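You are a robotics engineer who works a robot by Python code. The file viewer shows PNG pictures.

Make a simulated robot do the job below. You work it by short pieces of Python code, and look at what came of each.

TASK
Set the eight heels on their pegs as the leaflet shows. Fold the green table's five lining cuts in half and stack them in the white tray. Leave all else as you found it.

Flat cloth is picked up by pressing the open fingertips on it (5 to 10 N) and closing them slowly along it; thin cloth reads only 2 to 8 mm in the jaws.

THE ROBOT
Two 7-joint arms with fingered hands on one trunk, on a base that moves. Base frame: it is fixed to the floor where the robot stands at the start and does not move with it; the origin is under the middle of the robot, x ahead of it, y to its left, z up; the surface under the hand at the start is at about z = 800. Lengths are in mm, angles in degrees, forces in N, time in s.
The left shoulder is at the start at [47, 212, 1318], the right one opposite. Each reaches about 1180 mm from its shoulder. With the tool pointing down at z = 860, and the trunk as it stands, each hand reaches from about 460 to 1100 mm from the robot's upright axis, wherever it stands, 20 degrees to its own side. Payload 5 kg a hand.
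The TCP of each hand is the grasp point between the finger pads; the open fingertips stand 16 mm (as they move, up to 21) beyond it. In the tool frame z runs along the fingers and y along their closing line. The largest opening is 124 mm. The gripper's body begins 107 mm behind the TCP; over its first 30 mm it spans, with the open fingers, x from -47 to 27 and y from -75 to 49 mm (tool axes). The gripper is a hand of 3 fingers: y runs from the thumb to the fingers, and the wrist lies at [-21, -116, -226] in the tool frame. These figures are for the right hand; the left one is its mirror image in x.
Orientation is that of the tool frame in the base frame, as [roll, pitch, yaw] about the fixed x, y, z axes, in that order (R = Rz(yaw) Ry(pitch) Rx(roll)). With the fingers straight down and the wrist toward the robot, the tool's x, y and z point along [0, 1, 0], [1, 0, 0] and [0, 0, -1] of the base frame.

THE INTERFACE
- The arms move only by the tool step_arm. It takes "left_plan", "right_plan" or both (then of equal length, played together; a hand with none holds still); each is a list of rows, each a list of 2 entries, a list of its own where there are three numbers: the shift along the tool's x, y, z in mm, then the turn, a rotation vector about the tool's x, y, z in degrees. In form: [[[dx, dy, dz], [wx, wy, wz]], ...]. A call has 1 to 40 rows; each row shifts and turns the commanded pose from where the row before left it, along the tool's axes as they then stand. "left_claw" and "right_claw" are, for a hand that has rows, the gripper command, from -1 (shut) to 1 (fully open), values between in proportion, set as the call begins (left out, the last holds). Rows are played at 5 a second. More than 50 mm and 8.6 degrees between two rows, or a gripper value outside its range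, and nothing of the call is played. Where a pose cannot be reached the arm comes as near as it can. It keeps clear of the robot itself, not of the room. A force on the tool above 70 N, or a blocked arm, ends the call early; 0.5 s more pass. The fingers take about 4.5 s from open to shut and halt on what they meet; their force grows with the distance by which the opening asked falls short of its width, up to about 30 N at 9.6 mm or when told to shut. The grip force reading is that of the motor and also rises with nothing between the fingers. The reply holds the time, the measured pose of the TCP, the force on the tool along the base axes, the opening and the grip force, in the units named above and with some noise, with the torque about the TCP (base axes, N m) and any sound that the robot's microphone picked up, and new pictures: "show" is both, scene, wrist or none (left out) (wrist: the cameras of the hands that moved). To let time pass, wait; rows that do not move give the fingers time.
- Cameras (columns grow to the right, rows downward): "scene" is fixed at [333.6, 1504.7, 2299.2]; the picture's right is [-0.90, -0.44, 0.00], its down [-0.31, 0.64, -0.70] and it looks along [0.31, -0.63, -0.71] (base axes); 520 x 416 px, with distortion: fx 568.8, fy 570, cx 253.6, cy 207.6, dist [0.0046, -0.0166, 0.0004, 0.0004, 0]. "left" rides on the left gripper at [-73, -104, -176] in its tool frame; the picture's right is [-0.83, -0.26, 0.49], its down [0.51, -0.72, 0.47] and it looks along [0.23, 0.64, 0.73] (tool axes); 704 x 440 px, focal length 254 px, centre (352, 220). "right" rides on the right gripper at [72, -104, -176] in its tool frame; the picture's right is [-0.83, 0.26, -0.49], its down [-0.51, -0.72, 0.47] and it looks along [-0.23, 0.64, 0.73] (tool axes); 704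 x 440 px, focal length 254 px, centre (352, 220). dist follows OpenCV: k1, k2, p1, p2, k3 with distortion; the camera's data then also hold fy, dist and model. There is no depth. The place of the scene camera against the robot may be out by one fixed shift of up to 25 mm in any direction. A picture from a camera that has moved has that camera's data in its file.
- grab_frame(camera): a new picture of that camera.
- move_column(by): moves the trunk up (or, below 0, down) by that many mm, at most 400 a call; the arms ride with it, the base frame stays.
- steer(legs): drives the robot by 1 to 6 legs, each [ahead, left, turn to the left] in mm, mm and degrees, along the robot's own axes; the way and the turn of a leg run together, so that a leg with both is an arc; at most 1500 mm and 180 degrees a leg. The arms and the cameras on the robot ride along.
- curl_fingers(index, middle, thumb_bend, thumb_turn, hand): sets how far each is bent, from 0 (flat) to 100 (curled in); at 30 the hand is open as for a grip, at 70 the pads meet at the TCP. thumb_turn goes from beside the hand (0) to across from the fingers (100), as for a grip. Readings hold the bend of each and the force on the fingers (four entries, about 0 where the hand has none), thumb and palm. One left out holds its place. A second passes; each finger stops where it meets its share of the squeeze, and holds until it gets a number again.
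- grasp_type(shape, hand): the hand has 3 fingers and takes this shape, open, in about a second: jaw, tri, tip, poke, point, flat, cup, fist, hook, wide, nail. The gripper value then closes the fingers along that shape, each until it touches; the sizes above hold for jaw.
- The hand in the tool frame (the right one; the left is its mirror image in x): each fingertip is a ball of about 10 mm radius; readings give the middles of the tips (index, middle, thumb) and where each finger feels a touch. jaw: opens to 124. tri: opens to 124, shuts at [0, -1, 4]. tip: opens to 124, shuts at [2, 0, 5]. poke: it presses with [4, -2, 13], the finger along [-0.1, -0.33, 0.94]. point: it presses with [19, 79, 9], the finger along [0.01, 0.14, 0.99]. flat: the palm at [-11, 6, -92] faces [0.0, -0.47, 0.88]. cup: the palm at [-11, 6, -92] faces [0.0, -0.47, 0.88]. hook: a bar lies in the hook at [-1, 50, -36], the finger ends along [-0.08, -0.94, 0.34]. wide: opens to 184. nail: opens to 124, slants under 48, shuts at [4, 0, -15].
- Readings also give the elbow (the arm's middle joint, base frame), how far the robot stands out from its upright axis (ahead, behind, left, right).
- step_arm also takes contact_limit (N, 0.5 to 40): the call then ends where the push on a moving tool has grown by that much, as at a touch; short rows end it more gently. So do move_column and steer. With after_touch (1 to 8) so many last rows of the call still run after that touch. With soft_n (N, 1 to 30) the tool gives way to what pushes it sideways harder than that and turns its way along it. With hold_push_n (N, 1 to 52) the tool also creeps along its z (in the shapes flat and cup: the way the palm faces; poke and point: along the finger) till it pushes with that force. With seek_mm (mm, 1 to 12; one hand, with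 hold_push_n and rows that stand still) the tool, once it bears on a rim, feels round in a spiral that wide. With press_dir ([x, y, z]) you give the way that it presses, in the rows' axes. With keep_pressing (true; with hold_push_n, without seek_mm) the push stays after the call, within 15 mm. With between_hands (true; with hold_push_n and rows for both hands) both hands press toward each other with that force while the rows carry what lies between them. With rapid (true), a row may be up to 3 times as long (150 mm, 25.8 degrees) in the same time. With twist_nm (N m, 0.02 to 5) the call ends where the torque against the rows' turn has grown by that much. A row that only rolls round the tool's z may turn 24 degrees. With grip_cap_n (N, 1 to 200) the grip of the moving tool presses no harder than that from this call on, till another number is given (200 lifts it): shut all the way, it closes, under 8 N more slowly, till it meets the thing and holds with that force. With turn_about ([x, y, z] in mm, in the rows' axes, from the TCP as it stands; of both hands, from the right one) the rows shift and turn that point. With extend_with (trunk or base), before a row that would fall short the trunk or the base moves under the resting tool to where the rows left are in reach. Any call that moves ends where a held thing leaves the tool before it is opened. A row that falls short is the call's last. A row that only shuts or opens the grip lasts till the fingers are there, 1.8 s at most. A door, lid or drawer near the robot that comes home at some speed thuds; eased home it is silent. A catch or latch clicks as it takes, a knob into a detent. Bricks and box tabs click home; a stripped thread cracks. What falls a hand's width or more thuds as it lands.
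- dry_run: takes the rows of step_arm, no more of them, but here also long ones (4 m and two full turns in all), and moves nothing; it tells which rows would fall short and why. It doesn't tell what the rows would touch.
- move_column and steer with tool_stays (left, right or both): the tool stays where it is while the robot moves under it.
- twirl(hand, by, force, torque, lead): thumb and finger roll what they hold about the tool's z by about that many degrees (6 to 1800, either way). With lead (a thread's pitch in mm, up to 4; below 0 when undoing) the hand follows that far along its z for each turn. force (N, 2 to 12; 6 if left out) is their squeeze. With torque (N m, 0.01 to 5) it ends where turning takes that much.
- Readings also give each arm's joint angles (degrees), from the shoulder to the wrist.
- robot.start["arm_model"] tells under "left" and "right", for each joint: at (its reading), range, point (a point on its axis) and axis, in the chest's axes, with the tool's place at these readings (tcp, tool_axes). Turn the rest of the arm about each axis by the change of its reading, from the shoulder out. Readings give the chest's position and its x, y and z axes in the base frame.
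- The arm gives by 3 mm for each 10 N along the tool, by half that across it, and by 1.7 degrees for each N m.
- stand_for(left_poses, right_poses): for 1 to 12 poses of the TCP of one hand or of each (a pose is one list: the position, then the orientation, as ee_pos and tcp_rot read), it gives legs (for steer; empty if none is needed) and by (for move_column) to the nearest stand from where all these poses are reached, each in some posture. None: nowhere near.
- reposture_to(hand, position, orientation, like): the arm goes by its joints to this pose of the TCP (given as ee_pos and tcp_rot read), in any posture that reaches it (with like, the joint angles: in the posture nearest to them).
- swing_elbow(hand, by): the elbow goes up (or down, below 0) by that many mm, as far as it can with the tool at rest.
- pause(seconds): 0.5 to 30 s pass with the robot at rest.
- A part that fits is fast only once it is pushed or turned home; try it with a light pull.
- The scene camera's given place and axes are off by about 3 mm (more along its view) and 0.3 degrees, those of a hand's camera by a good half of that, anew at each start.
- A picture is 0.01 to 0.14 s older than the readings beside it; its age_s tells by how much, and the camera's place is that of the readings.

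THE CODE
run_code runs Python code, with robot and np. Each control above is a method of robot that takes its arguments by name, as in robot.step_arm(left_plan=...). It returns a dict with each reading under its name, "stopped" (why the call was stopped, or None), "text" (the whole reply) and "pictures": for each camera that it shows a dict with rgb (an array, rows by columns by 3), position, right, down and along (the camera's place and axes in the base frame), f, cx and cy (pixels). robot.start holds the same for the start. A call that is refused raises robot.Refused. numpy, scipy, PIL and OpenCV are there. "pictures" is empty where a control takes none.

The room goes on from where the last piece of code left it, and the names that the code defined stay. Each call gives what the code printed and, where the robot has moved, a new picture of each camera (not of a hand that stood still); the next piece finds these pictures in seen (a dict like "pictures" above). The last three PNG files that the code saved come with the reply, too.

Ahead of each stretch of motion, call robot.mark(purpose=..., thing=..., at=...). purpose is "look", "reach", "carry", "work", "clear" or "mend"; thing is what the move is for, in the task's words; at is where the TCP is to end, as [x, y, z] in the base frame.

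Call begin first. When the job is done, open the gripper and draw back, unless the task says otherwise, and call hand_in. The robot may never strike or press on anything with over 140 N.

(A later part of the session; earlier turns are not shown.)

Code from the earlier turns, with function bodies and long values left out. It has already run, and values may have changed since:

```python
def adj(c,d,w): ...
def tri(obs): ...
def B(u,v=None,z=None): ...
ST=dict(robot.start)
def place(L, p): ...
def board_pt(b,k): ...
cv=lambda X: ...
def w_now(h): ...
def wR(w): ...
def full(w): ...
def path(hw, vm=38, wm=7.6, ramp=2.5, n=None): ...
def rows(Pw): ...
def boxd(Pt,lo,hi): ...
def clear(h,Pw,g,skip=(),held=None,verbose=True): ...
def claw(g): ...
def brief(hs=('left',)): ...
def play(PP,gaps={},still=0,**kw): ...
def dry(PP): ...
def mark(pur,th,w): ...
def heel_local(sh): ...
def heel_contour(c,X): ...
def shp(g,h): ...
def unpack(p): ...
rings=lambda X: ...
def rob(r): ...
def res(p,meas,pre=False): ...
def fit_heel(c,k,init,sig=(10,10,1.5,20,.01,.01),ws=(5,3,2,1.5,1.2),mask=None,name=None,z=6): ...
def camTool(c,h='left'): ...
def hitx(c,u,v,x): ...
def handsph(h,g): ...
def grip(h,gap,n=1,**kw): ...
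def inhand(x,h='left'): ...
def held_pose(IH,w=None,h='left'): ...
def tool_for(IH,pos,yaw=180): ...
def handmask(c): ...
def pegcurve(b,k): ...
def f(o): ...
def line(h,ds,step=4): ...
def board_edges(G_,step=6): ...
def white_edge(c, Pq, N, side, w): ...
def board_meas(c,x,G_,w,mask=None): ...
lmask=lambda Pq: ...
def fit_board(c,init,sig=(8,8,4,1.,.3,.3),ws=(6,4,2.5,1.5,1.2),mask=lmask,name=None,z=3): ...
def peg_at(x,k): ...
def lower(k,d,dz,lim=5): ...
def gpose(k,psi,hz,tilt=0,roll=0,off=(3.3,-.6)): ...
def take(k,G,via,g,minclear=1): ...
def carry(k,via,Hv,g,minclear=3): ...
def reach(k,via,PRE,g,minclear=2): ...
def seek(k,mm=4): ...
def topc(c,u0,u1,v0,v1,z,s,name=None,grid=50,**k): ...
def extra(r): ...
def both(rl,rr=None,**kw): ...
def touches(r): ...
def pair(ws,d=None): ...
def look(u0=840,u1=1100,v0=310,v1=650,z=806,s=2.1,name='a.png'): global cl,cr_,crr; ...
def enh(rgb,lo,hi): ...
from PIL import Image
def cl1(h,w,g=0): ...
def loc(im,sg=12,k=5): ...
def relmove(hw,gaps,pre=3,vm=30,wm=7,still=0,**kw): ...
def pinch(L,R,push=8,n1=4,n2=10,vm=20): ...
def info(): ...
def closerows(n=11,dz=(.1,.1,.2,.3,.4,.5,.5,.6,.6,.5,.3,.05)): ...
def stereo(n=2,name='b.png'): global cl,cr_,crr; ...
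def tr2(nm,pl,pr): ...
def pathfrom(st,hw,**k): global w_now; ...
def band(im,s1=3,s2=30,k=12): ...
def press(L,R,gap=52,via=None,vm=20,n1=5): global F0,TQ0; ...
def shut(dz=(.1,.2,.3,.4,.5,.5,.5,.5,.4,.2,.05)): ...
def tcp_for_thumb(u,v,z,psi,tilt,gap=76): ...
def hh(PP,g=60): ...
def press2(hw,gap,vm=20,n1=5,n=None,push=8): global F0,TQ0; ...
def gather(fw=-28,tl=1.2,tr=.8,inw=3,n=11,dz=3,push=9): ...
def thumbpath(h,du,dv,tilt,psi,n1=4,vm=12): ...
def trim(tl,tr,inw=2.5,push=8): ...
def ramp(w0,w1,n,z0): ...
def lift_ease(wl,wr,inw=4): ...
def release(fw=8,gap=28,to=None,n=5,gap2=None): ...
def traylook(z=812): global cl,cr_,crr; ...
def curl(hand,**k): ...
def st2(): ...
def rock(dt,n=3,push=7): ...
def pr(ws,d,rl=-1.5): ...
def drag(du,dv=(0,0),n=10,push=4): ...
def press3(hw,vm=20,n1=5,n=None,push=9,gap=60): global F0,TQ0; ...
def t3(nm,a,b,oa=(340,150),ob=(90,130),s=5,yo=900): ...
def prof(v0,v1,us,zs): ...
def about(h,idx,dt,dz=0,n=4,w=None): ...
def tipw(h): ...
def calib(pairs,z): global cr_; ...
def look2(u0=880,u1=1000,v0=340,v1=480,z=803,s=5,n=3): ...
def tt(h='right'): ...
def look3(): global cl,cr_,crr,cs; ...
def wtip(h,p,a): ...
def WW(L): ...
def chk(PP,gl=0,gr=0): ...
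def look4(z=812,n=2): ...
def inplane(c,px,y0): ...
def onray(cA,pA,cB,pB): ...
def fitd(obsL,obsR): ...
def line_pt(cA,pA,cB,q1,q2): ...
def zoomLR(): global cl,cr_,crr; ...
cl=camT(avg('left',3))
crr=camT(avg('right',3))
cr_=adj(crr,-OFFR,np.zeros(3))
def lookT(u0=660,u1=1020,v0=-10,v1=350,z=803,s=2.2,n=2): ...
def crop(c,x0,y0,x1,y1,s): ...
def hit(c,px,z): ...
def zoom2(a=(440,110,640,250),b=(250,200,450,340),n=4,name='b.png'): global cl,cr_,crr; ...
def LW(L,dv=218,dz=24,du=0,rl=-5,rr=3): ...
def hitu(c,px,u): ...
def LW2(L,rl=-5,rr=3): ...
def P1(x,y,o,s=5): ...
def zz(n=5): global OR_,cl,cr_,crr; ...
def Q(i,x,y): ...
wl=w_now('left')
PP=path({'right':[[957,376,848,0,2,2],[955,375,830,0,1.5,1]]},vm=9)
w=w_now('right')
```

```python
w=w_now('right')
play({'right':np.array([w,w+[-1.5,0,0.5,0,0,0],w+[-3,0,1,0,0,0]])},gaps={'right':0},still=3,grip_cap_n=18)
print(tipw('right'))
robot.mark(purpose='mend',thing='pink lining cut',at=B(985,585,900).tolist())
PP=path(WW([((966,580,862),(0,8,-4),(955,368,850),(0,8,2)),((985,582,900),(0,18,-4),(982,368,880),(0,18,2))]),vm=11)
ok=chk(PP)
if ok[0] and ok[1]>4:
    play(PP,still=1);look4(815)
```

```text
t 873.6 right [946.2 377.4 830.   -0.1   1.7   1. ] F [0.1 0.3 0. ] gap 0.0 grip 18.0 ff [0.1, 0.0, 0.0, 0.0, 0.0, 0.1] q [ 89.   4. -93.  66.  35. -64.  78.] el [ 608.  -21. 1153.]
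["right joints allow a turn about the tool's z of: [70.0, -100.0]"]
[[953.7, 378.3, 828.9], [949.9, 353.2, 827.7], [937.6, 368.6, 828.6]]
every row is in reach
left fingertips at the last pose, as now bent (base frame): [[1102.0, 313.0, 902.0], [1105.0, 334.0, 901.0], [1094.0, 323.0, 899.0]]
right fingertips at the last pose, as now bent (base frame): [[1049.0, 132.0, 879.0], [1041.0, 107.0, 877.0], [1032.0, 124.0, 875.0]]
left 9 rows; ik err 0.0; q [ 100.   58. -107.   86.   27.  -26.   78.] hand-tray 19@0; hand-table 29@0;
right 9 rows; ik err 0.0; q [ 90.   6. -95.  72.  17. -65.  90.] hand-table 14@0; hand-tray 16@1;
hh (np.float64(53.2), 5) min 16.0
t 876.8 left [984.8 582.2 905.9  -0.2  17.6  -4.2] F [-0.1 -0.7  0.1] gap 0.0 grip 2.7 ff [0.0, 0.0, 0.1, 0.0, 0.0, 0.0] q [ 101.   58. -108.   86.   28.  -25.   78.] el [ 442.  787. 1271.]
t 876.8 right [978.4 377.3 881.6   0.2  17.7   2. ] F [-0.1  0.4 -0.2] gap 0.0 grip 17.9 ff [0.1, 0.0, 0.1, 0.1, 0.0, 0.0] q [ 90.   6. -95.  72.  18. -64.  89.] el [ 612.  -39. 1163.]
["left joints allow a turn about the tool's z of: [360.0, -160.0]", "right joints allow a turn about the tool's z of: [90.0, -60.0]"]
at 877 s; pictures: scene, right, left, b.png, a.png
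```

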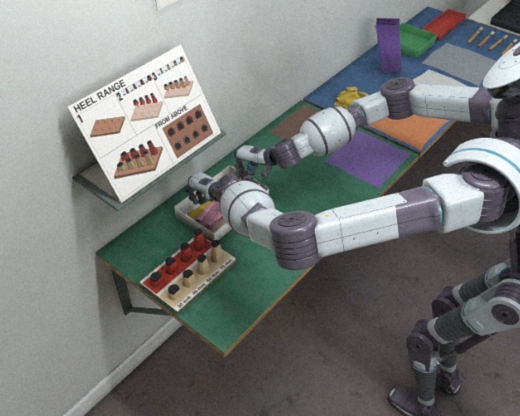

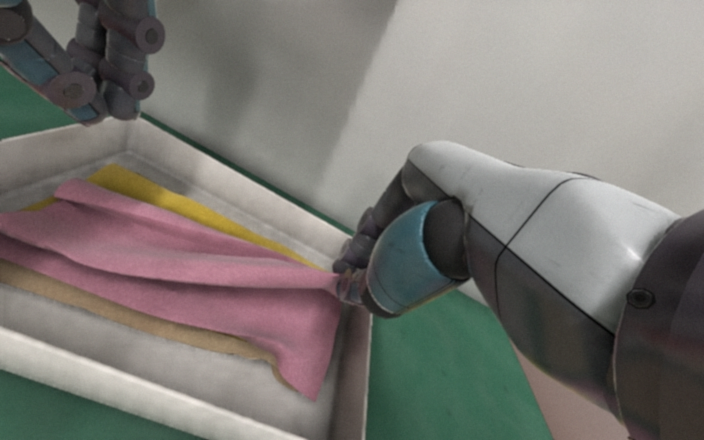

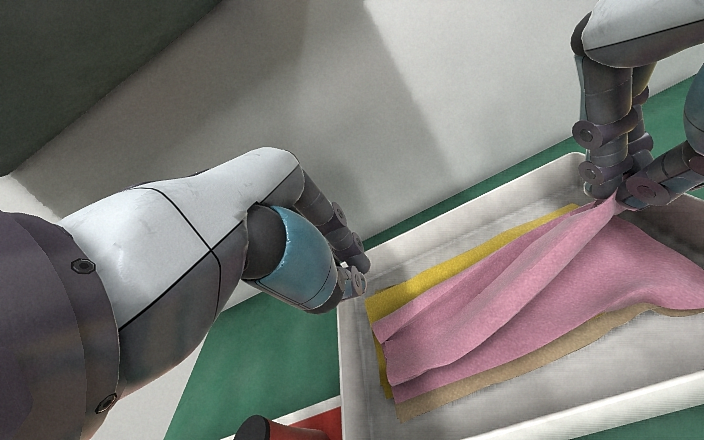

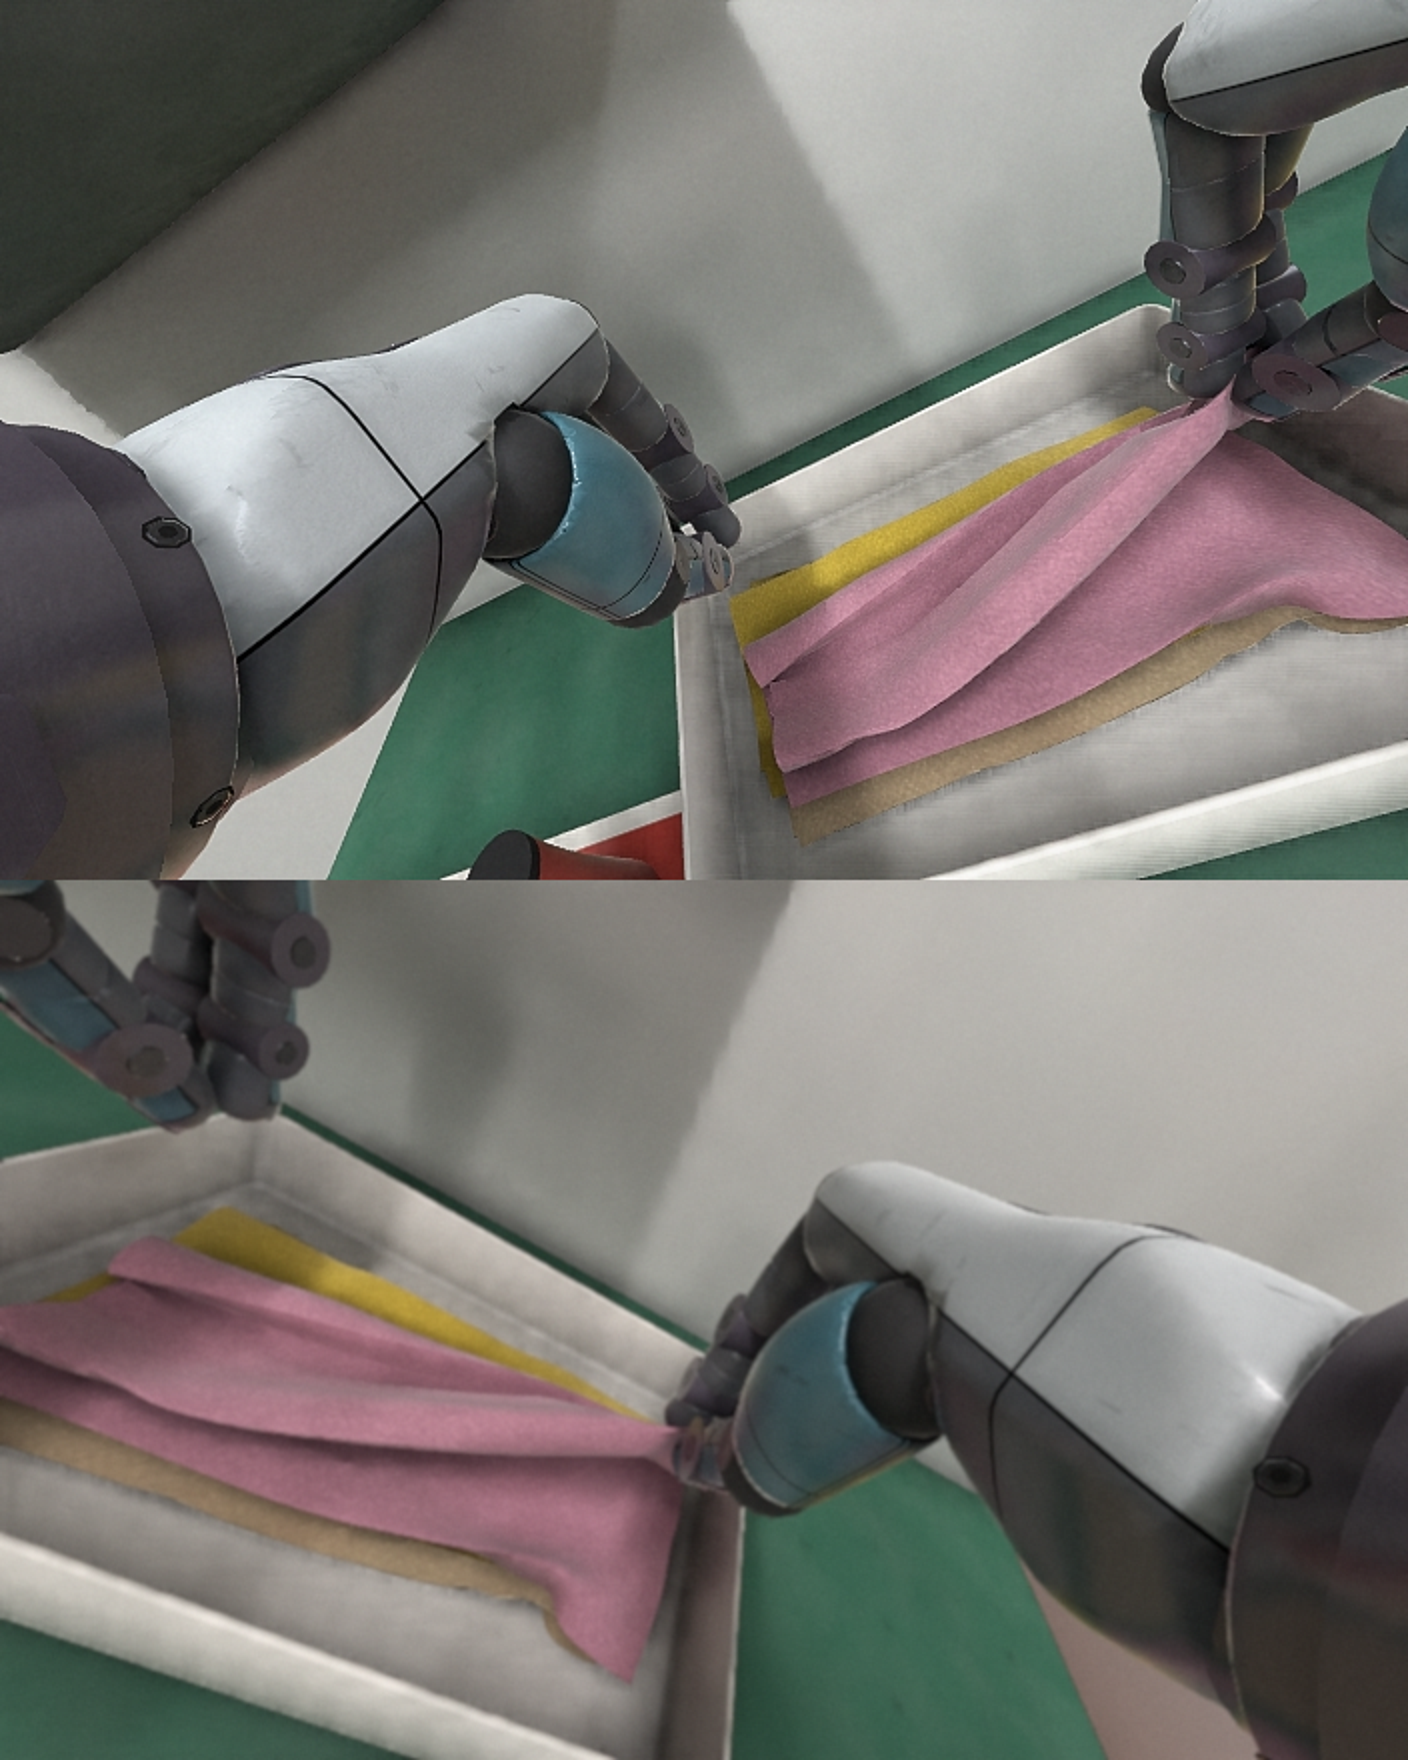

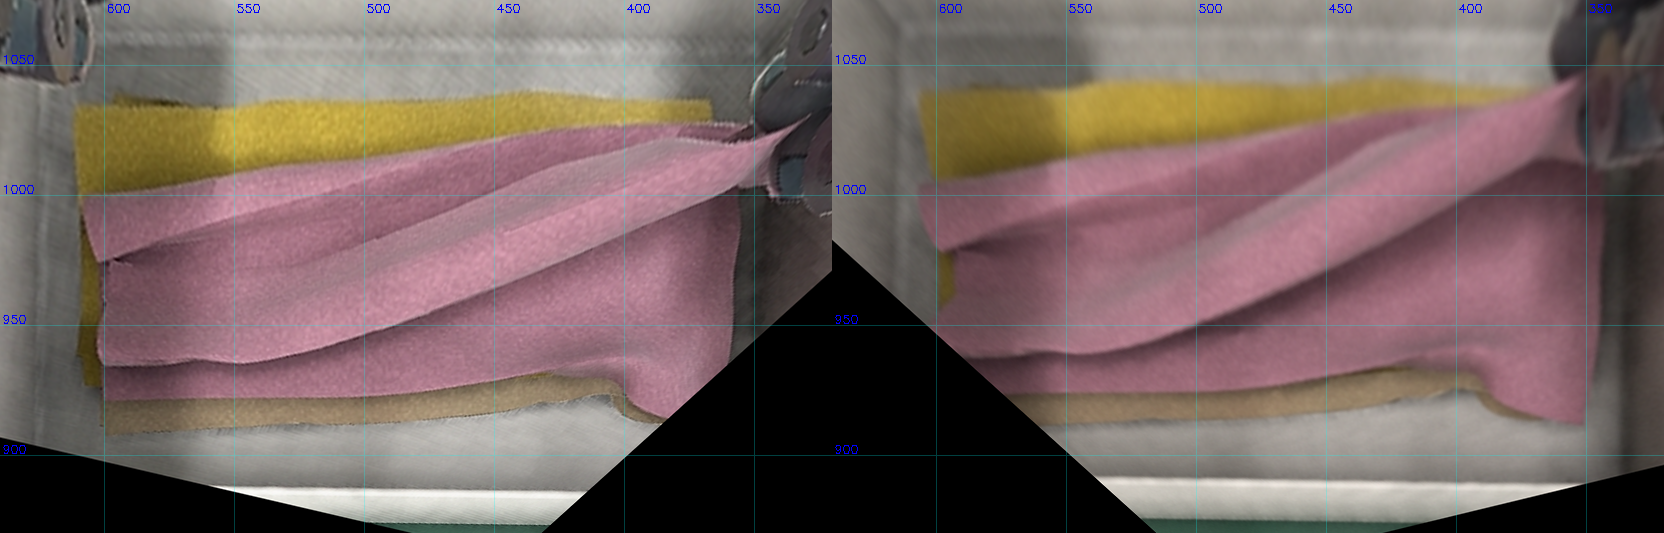

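```python
stereo(8,'b.png')
Image.fromarray(np.vstack([crop(cl,350,270,520,430,6),crop(crr,0,140,170,300,6)])).save('b.png')
Image.fromarray(np.vstack([crop(cl,500,140,704,330,5),crop(crr,200,210,404,410,5)])).save('c.png')
print(ST['left_fingertips'],ST['left_bend'],ST['right_fingertips'],ST['right_bend'])
```

```text
[[-9.1, 5.8, 4.6], [15.3, 4.9, 5.7], [1.6, -7.2, 2.7]] [70.0, 71.0, 70.0, 100.0] [[7.9, 2.0, 4.7], [-15.9, 0.7, 3.6], [-2.0, -12.3, 3.7]] [70.0, 72.0, 70.0, 100.0]
at 877 s; pictures: b.png, c.png
```

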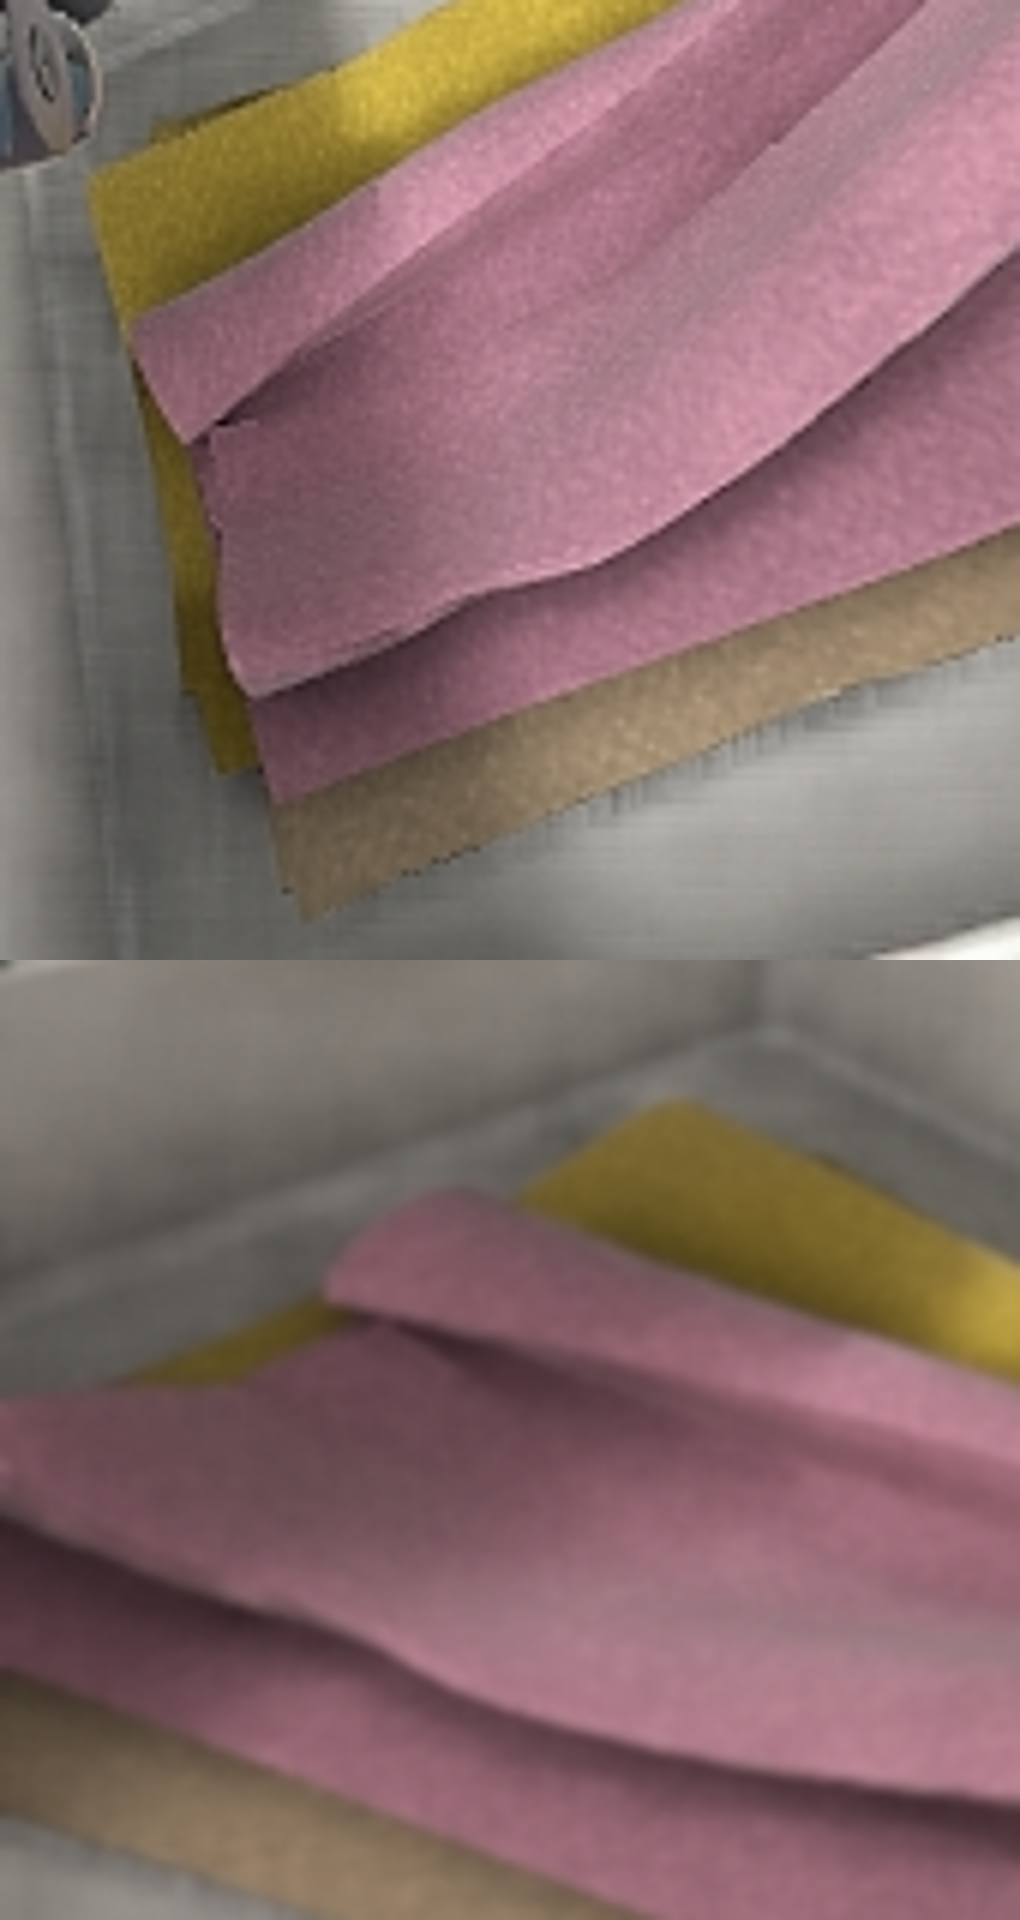

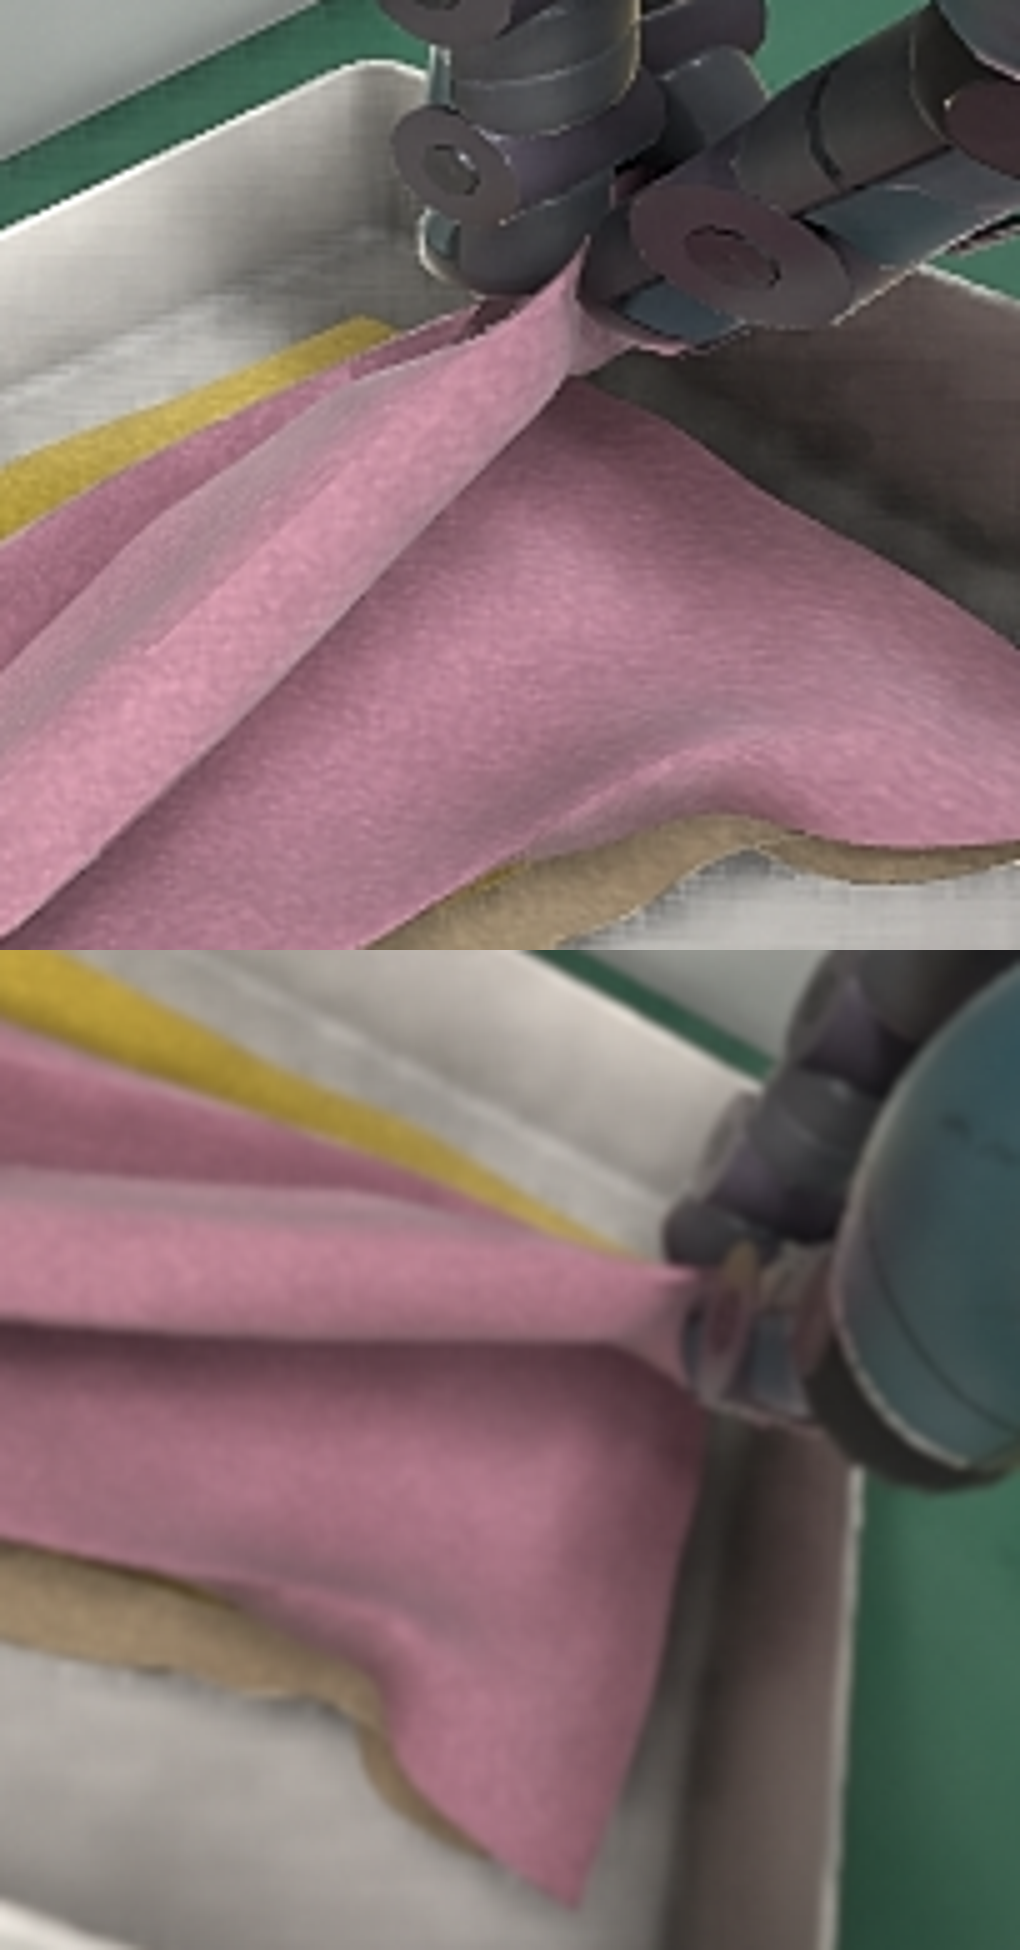

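```python
pa=hit(cl,(364.7,300),820);pb=hit(cr_,(112.5,163.3),820);print(pa,pb)
pa2=hit(cl,(336.8,311),850);pb2=hit(cr_,(136,113),850);print(pa2,pb2)
print(hit(cl,(656,305),822),hit(cr_,(272,363),822))
c3=adj(cr_,np.array([-4.,8,0]),np.zeros(3))
for k,(a,b) in {'yel':((364.7,300),(112.5,163.3)),'corner':((385,340.8),(63.3,200)),'bulgec':((380.8,343.3),(54.2,195.8)),'bulgetop':((371.7,324),(73,178)),'kink':((430,369),(45,248)),'kink2':((450,364),(75,262))}.items():
    p,e=tri([(cl,a),(c3,b)]);print(k,p.round(1),e)
for z in (818,824,830): print(z,hit(cl,(392.5,386.2),z).round(1),hit(cl,(385,340.8),z).round(1),hit(cl,(450,364),z).round(1))
```

```text
[1028.3386442   608.81329755  820.        ] [1033.11771332  601.60341985  820.        ]
[1004.54545807  630.40314235  850.        ] [1081.44239921  620.83796687  850.        ]
[921.69941933 404.21476041 822.        ] [922.2850255  393.88767643 822.        ]
yel [1027.1  608.1  821.7] [0.19, 0.32]
corner [970.6 595.  821.4] [0.6, 0.81]
bulgec [968.  598.6 824.8] [0.44, 0.59]
bulgetop [986.1 601.8 830.8] [1.22, 1.71]
kink [925.5 559.7 836.2] [2.22, 3.16]
kink2 [926.5 544.5 831.7] [1.35, 1.76]
818 [932.8 598.4 818. ] [973.3 596.1 818. ] [933.4 545.8 818. ]
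824 [930.2 596.4 824. ] [969.7 594.1 824. ] [930.8 545.2 824. ]
830 [927.6 594.4 830. ] [966.  592.2 830. ] [928.2 544.6 830. ]
at 877 s; pictures: none, as the robot has not moved
```

```python
robot.mark(purpose='mend',thing='pink lining cut',at=B(936,580,833).tolist())
PP=path({'left':[[945,581,872,0,5,-3],[937,580,846,0,1.5,-2],[936,580,833,0,1,-2]]},vm=13)
ok=chk(PP,28,0)
if ok[0] and ok[1]>2:
    play(PP,gaps={'left':29},still=1)
    print(tipw('left'))
    zz()
```

```text
every row is in reach
left fingertips at the last pose, as now bent (base frame): [[1055.0, 319.0, 828.0], [1061.0, 343.0, 827.0], [1045.0, 333.0, 829.0]]
left 10 rows; ik err 0.0; q [ 107.   53. -122.   83.   56.  -28.   60.] hand-tray 11@10; hand-table 17@10;
hh (np.float64(45.8), 8) min 11.3
t 879.3 left [936.8 580.3 832.6   0.3   1.5  -1.8] F [ 0.3 -0.1 -0.1] gap 27.8 grip 0.2 ff [0.1, 0.0, 0.0, 0.0, 0.0, 0.0] q [ 107.   53. -122.   83.   54.  -28.   61.] el [ 474.  763. 1292.]
["left joints allow a turn about the tool's z of: [10.0, -160.0]"]
[[961.3, 571.2, 828.8], [962.0, 596.5, 828.0], [910.8, 580.2, 828.3]]
[(240, 173, 440, 333), (0, 116, 200, 276), (494, 45, 694, 205), (212, 250, 412, 410)]
at 879 s; pictures: scene, left, b.png
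```

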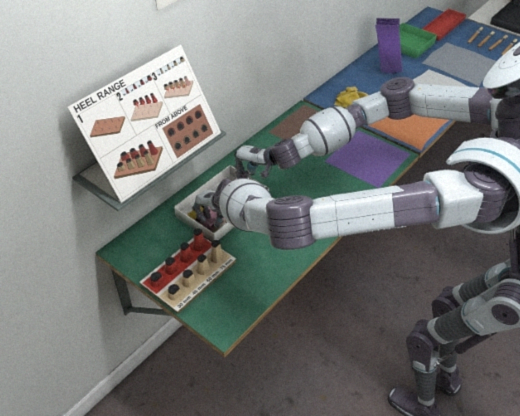

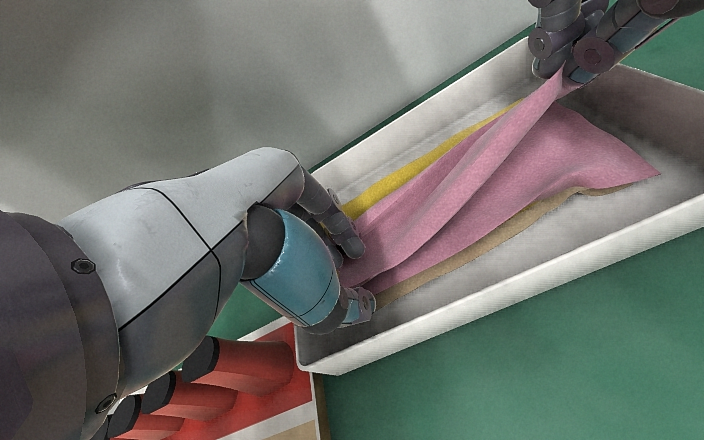

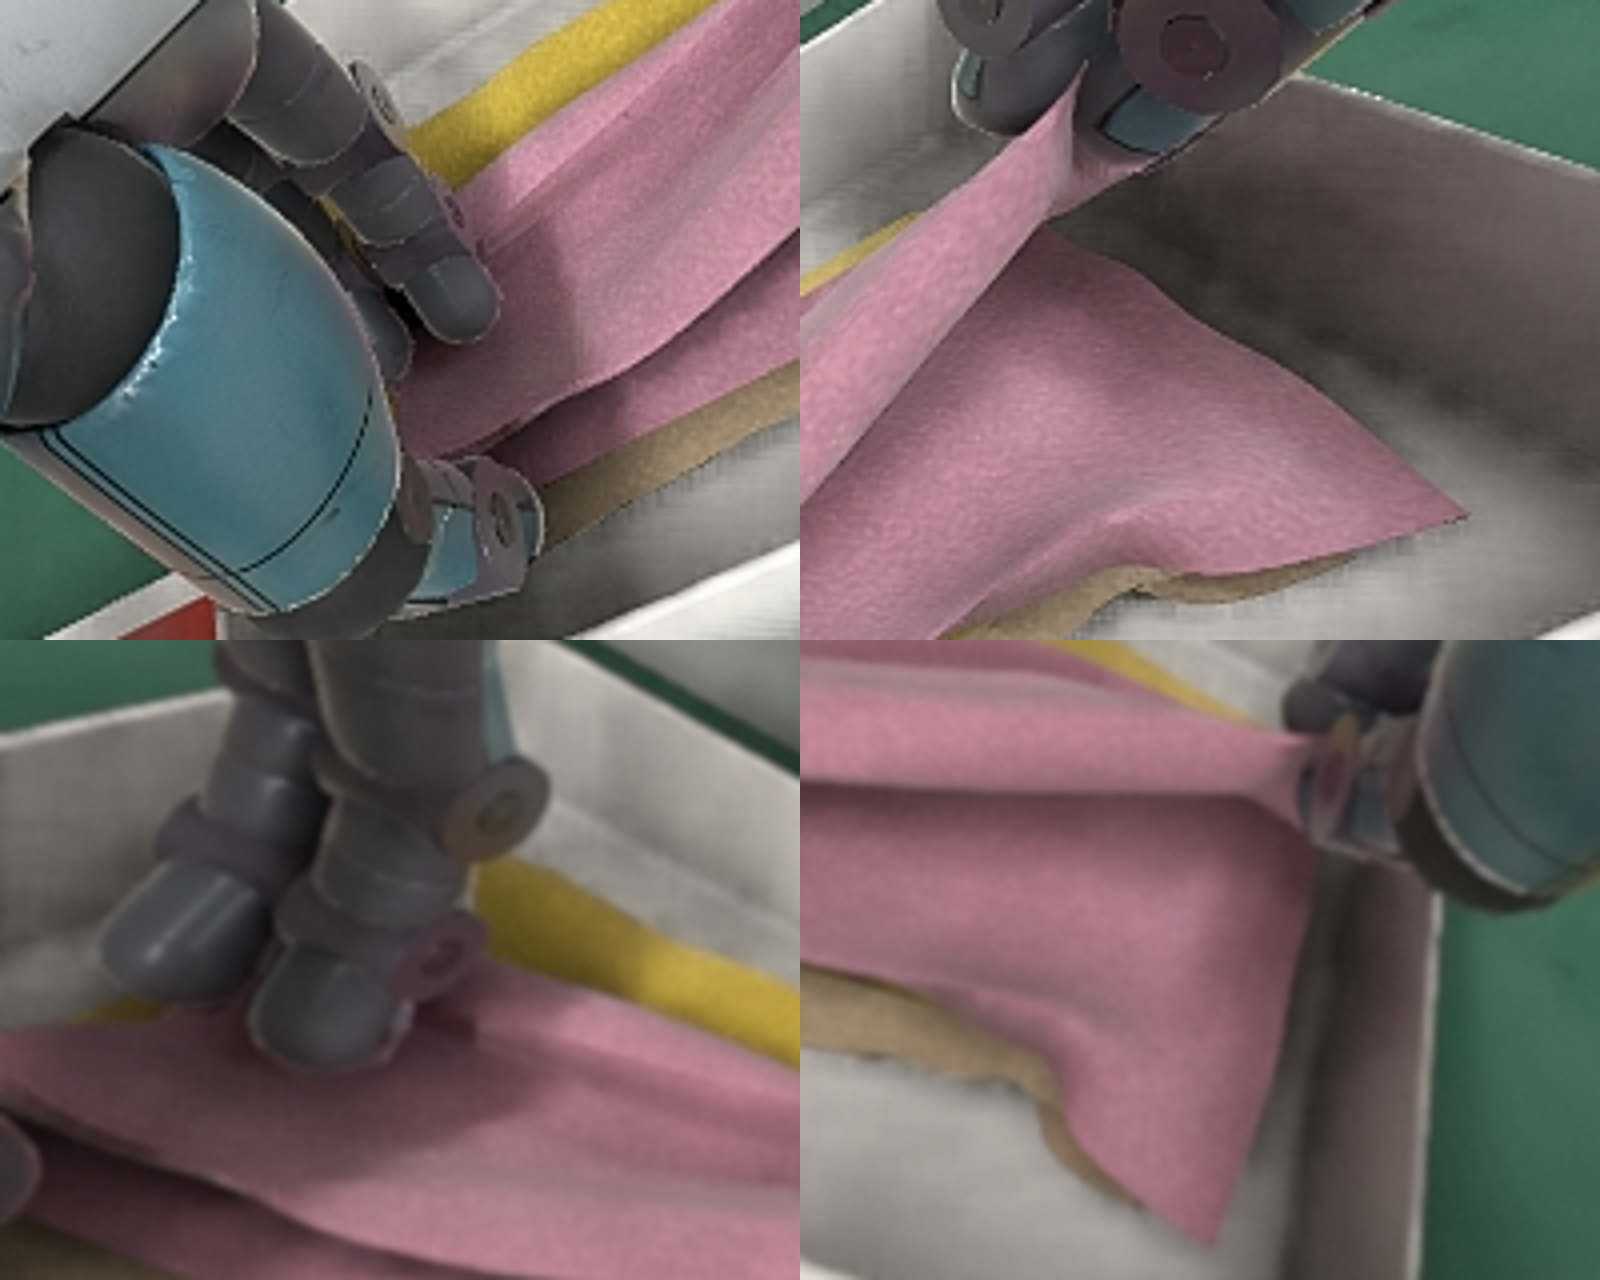

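```python
w=w_now('left')
play({'left':np.array([w,w+[0,-1,-2,0,0,0],w+[0,-2,-3,0,0,0]])},gaps={'left':13},still=1)
print(tipw('left'))
zoom2((300,200,460,340),(0,170,160,310),name='b.png')
```

```text
t 880.4 left [937.  577.8 829.3   0.3   1.5  -1.8] F [ 0.  -0.2  0.1] gap 12.8 grip 0.1 ff [0.0, 0.1, 0.0, 0.0, 0.0, 0.1] q [ 106.   52. -121.   83.   54.  -28.   62.] el [ 476.  761. 1289.]
["left joints allow a turn about the tool's z of: [10.0, -160.0]"]
[[953.5, 568.9, 825.3], [953.2, 594.2, 824.4], [921.0, 577.2, 825.6]]
at 880 s; pictures: scene, left, b.png
```

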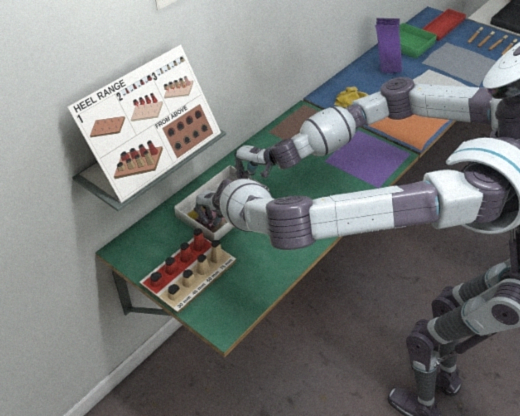

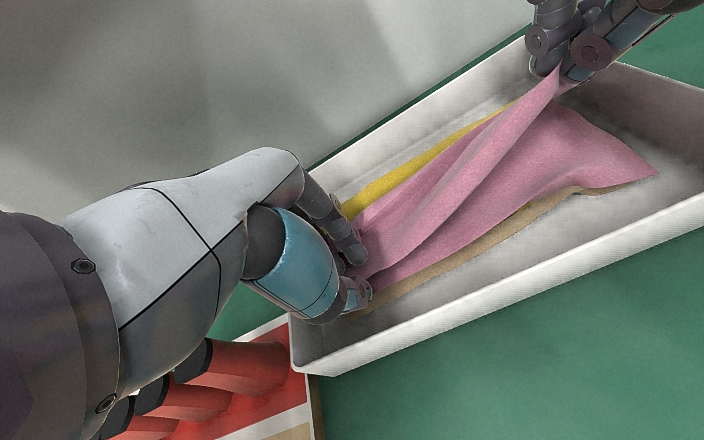

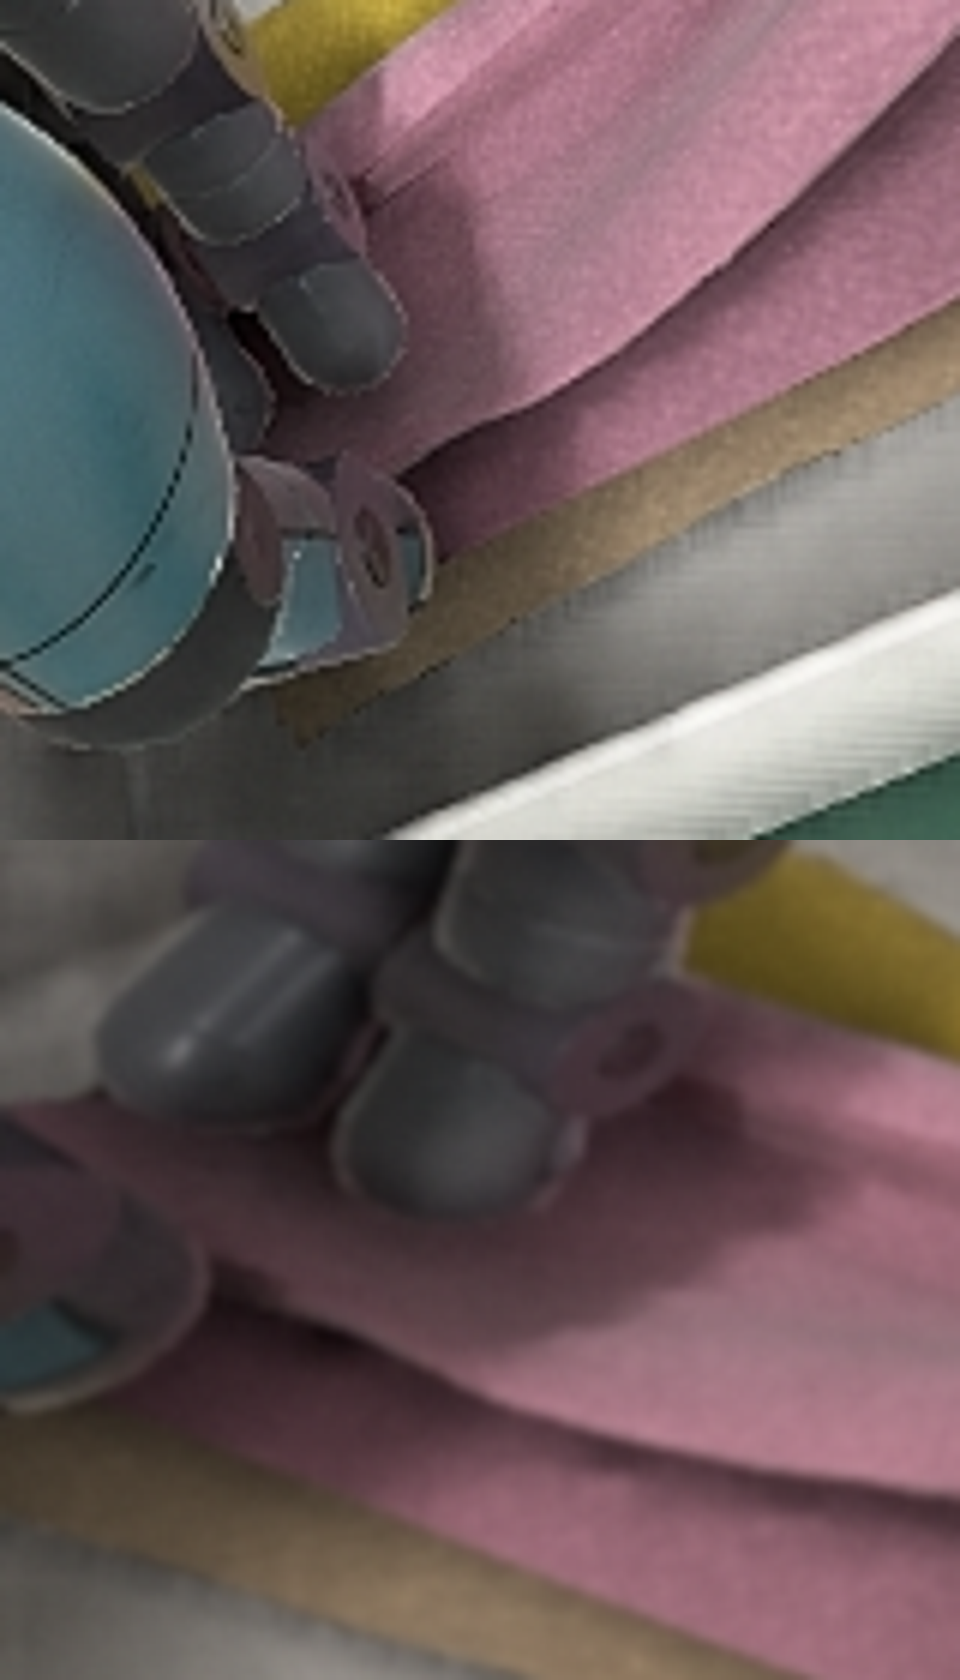

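```python
w=w_now('left')
play({'left':np.array([w,w+[0,0,-1.5,0,-2.5,0],w+[0,0,-3,0,-5,0]])},still=1)
zoom2((300,200,460,340),(0,170,160,310),name='a.png')
w=w_now('left')
play({'left':np.array([w,w+[-2,0,0,0,0,0],w+[-4,0,0,0,0,0]])},gaps={'left':4},still=1)
print(tipw('left'))
zoom2((300,200,460,340),(0,170,160,310),name='b.png')
```

```text
t 881.5 left [936.6 578.1 826.7  -0.1  -3.7  -1.9] F [ 0.3 -0.3  0.1] gap 11.6 grip 0.0 ff [0.0, 0.1, 0.0, 0.0, 0.0, 0.0] q [ 107.   50. -122.   79.   68.  -29.   49.] el [ 489.  750. 1294.]
["left joints allow a turn about the tool's z of: [10.0, -140.0]"]
t 882.6 left [933.4 578.1 826.4  -0.2  -3.7  -1.9] F [ 0.4 -0.5  0.4] gap 4.6 grip 8.1 ff [0.0, 0.1, 0.0, 0.0, 0.1, 0.0] q [ 107.   51. -122.   80.   67.  -30.   50.] el [ 486.  753. 1294.]
["left joints allow a turn about the tool's z of: [10.0, -150.0]"]
[[942.4, 568.5, 822.5], [940.3, 593.3, 822.4], [923.9, 578.3, 825.5]]
at 883 s; pictures: scene, left, a.png, b.png
```

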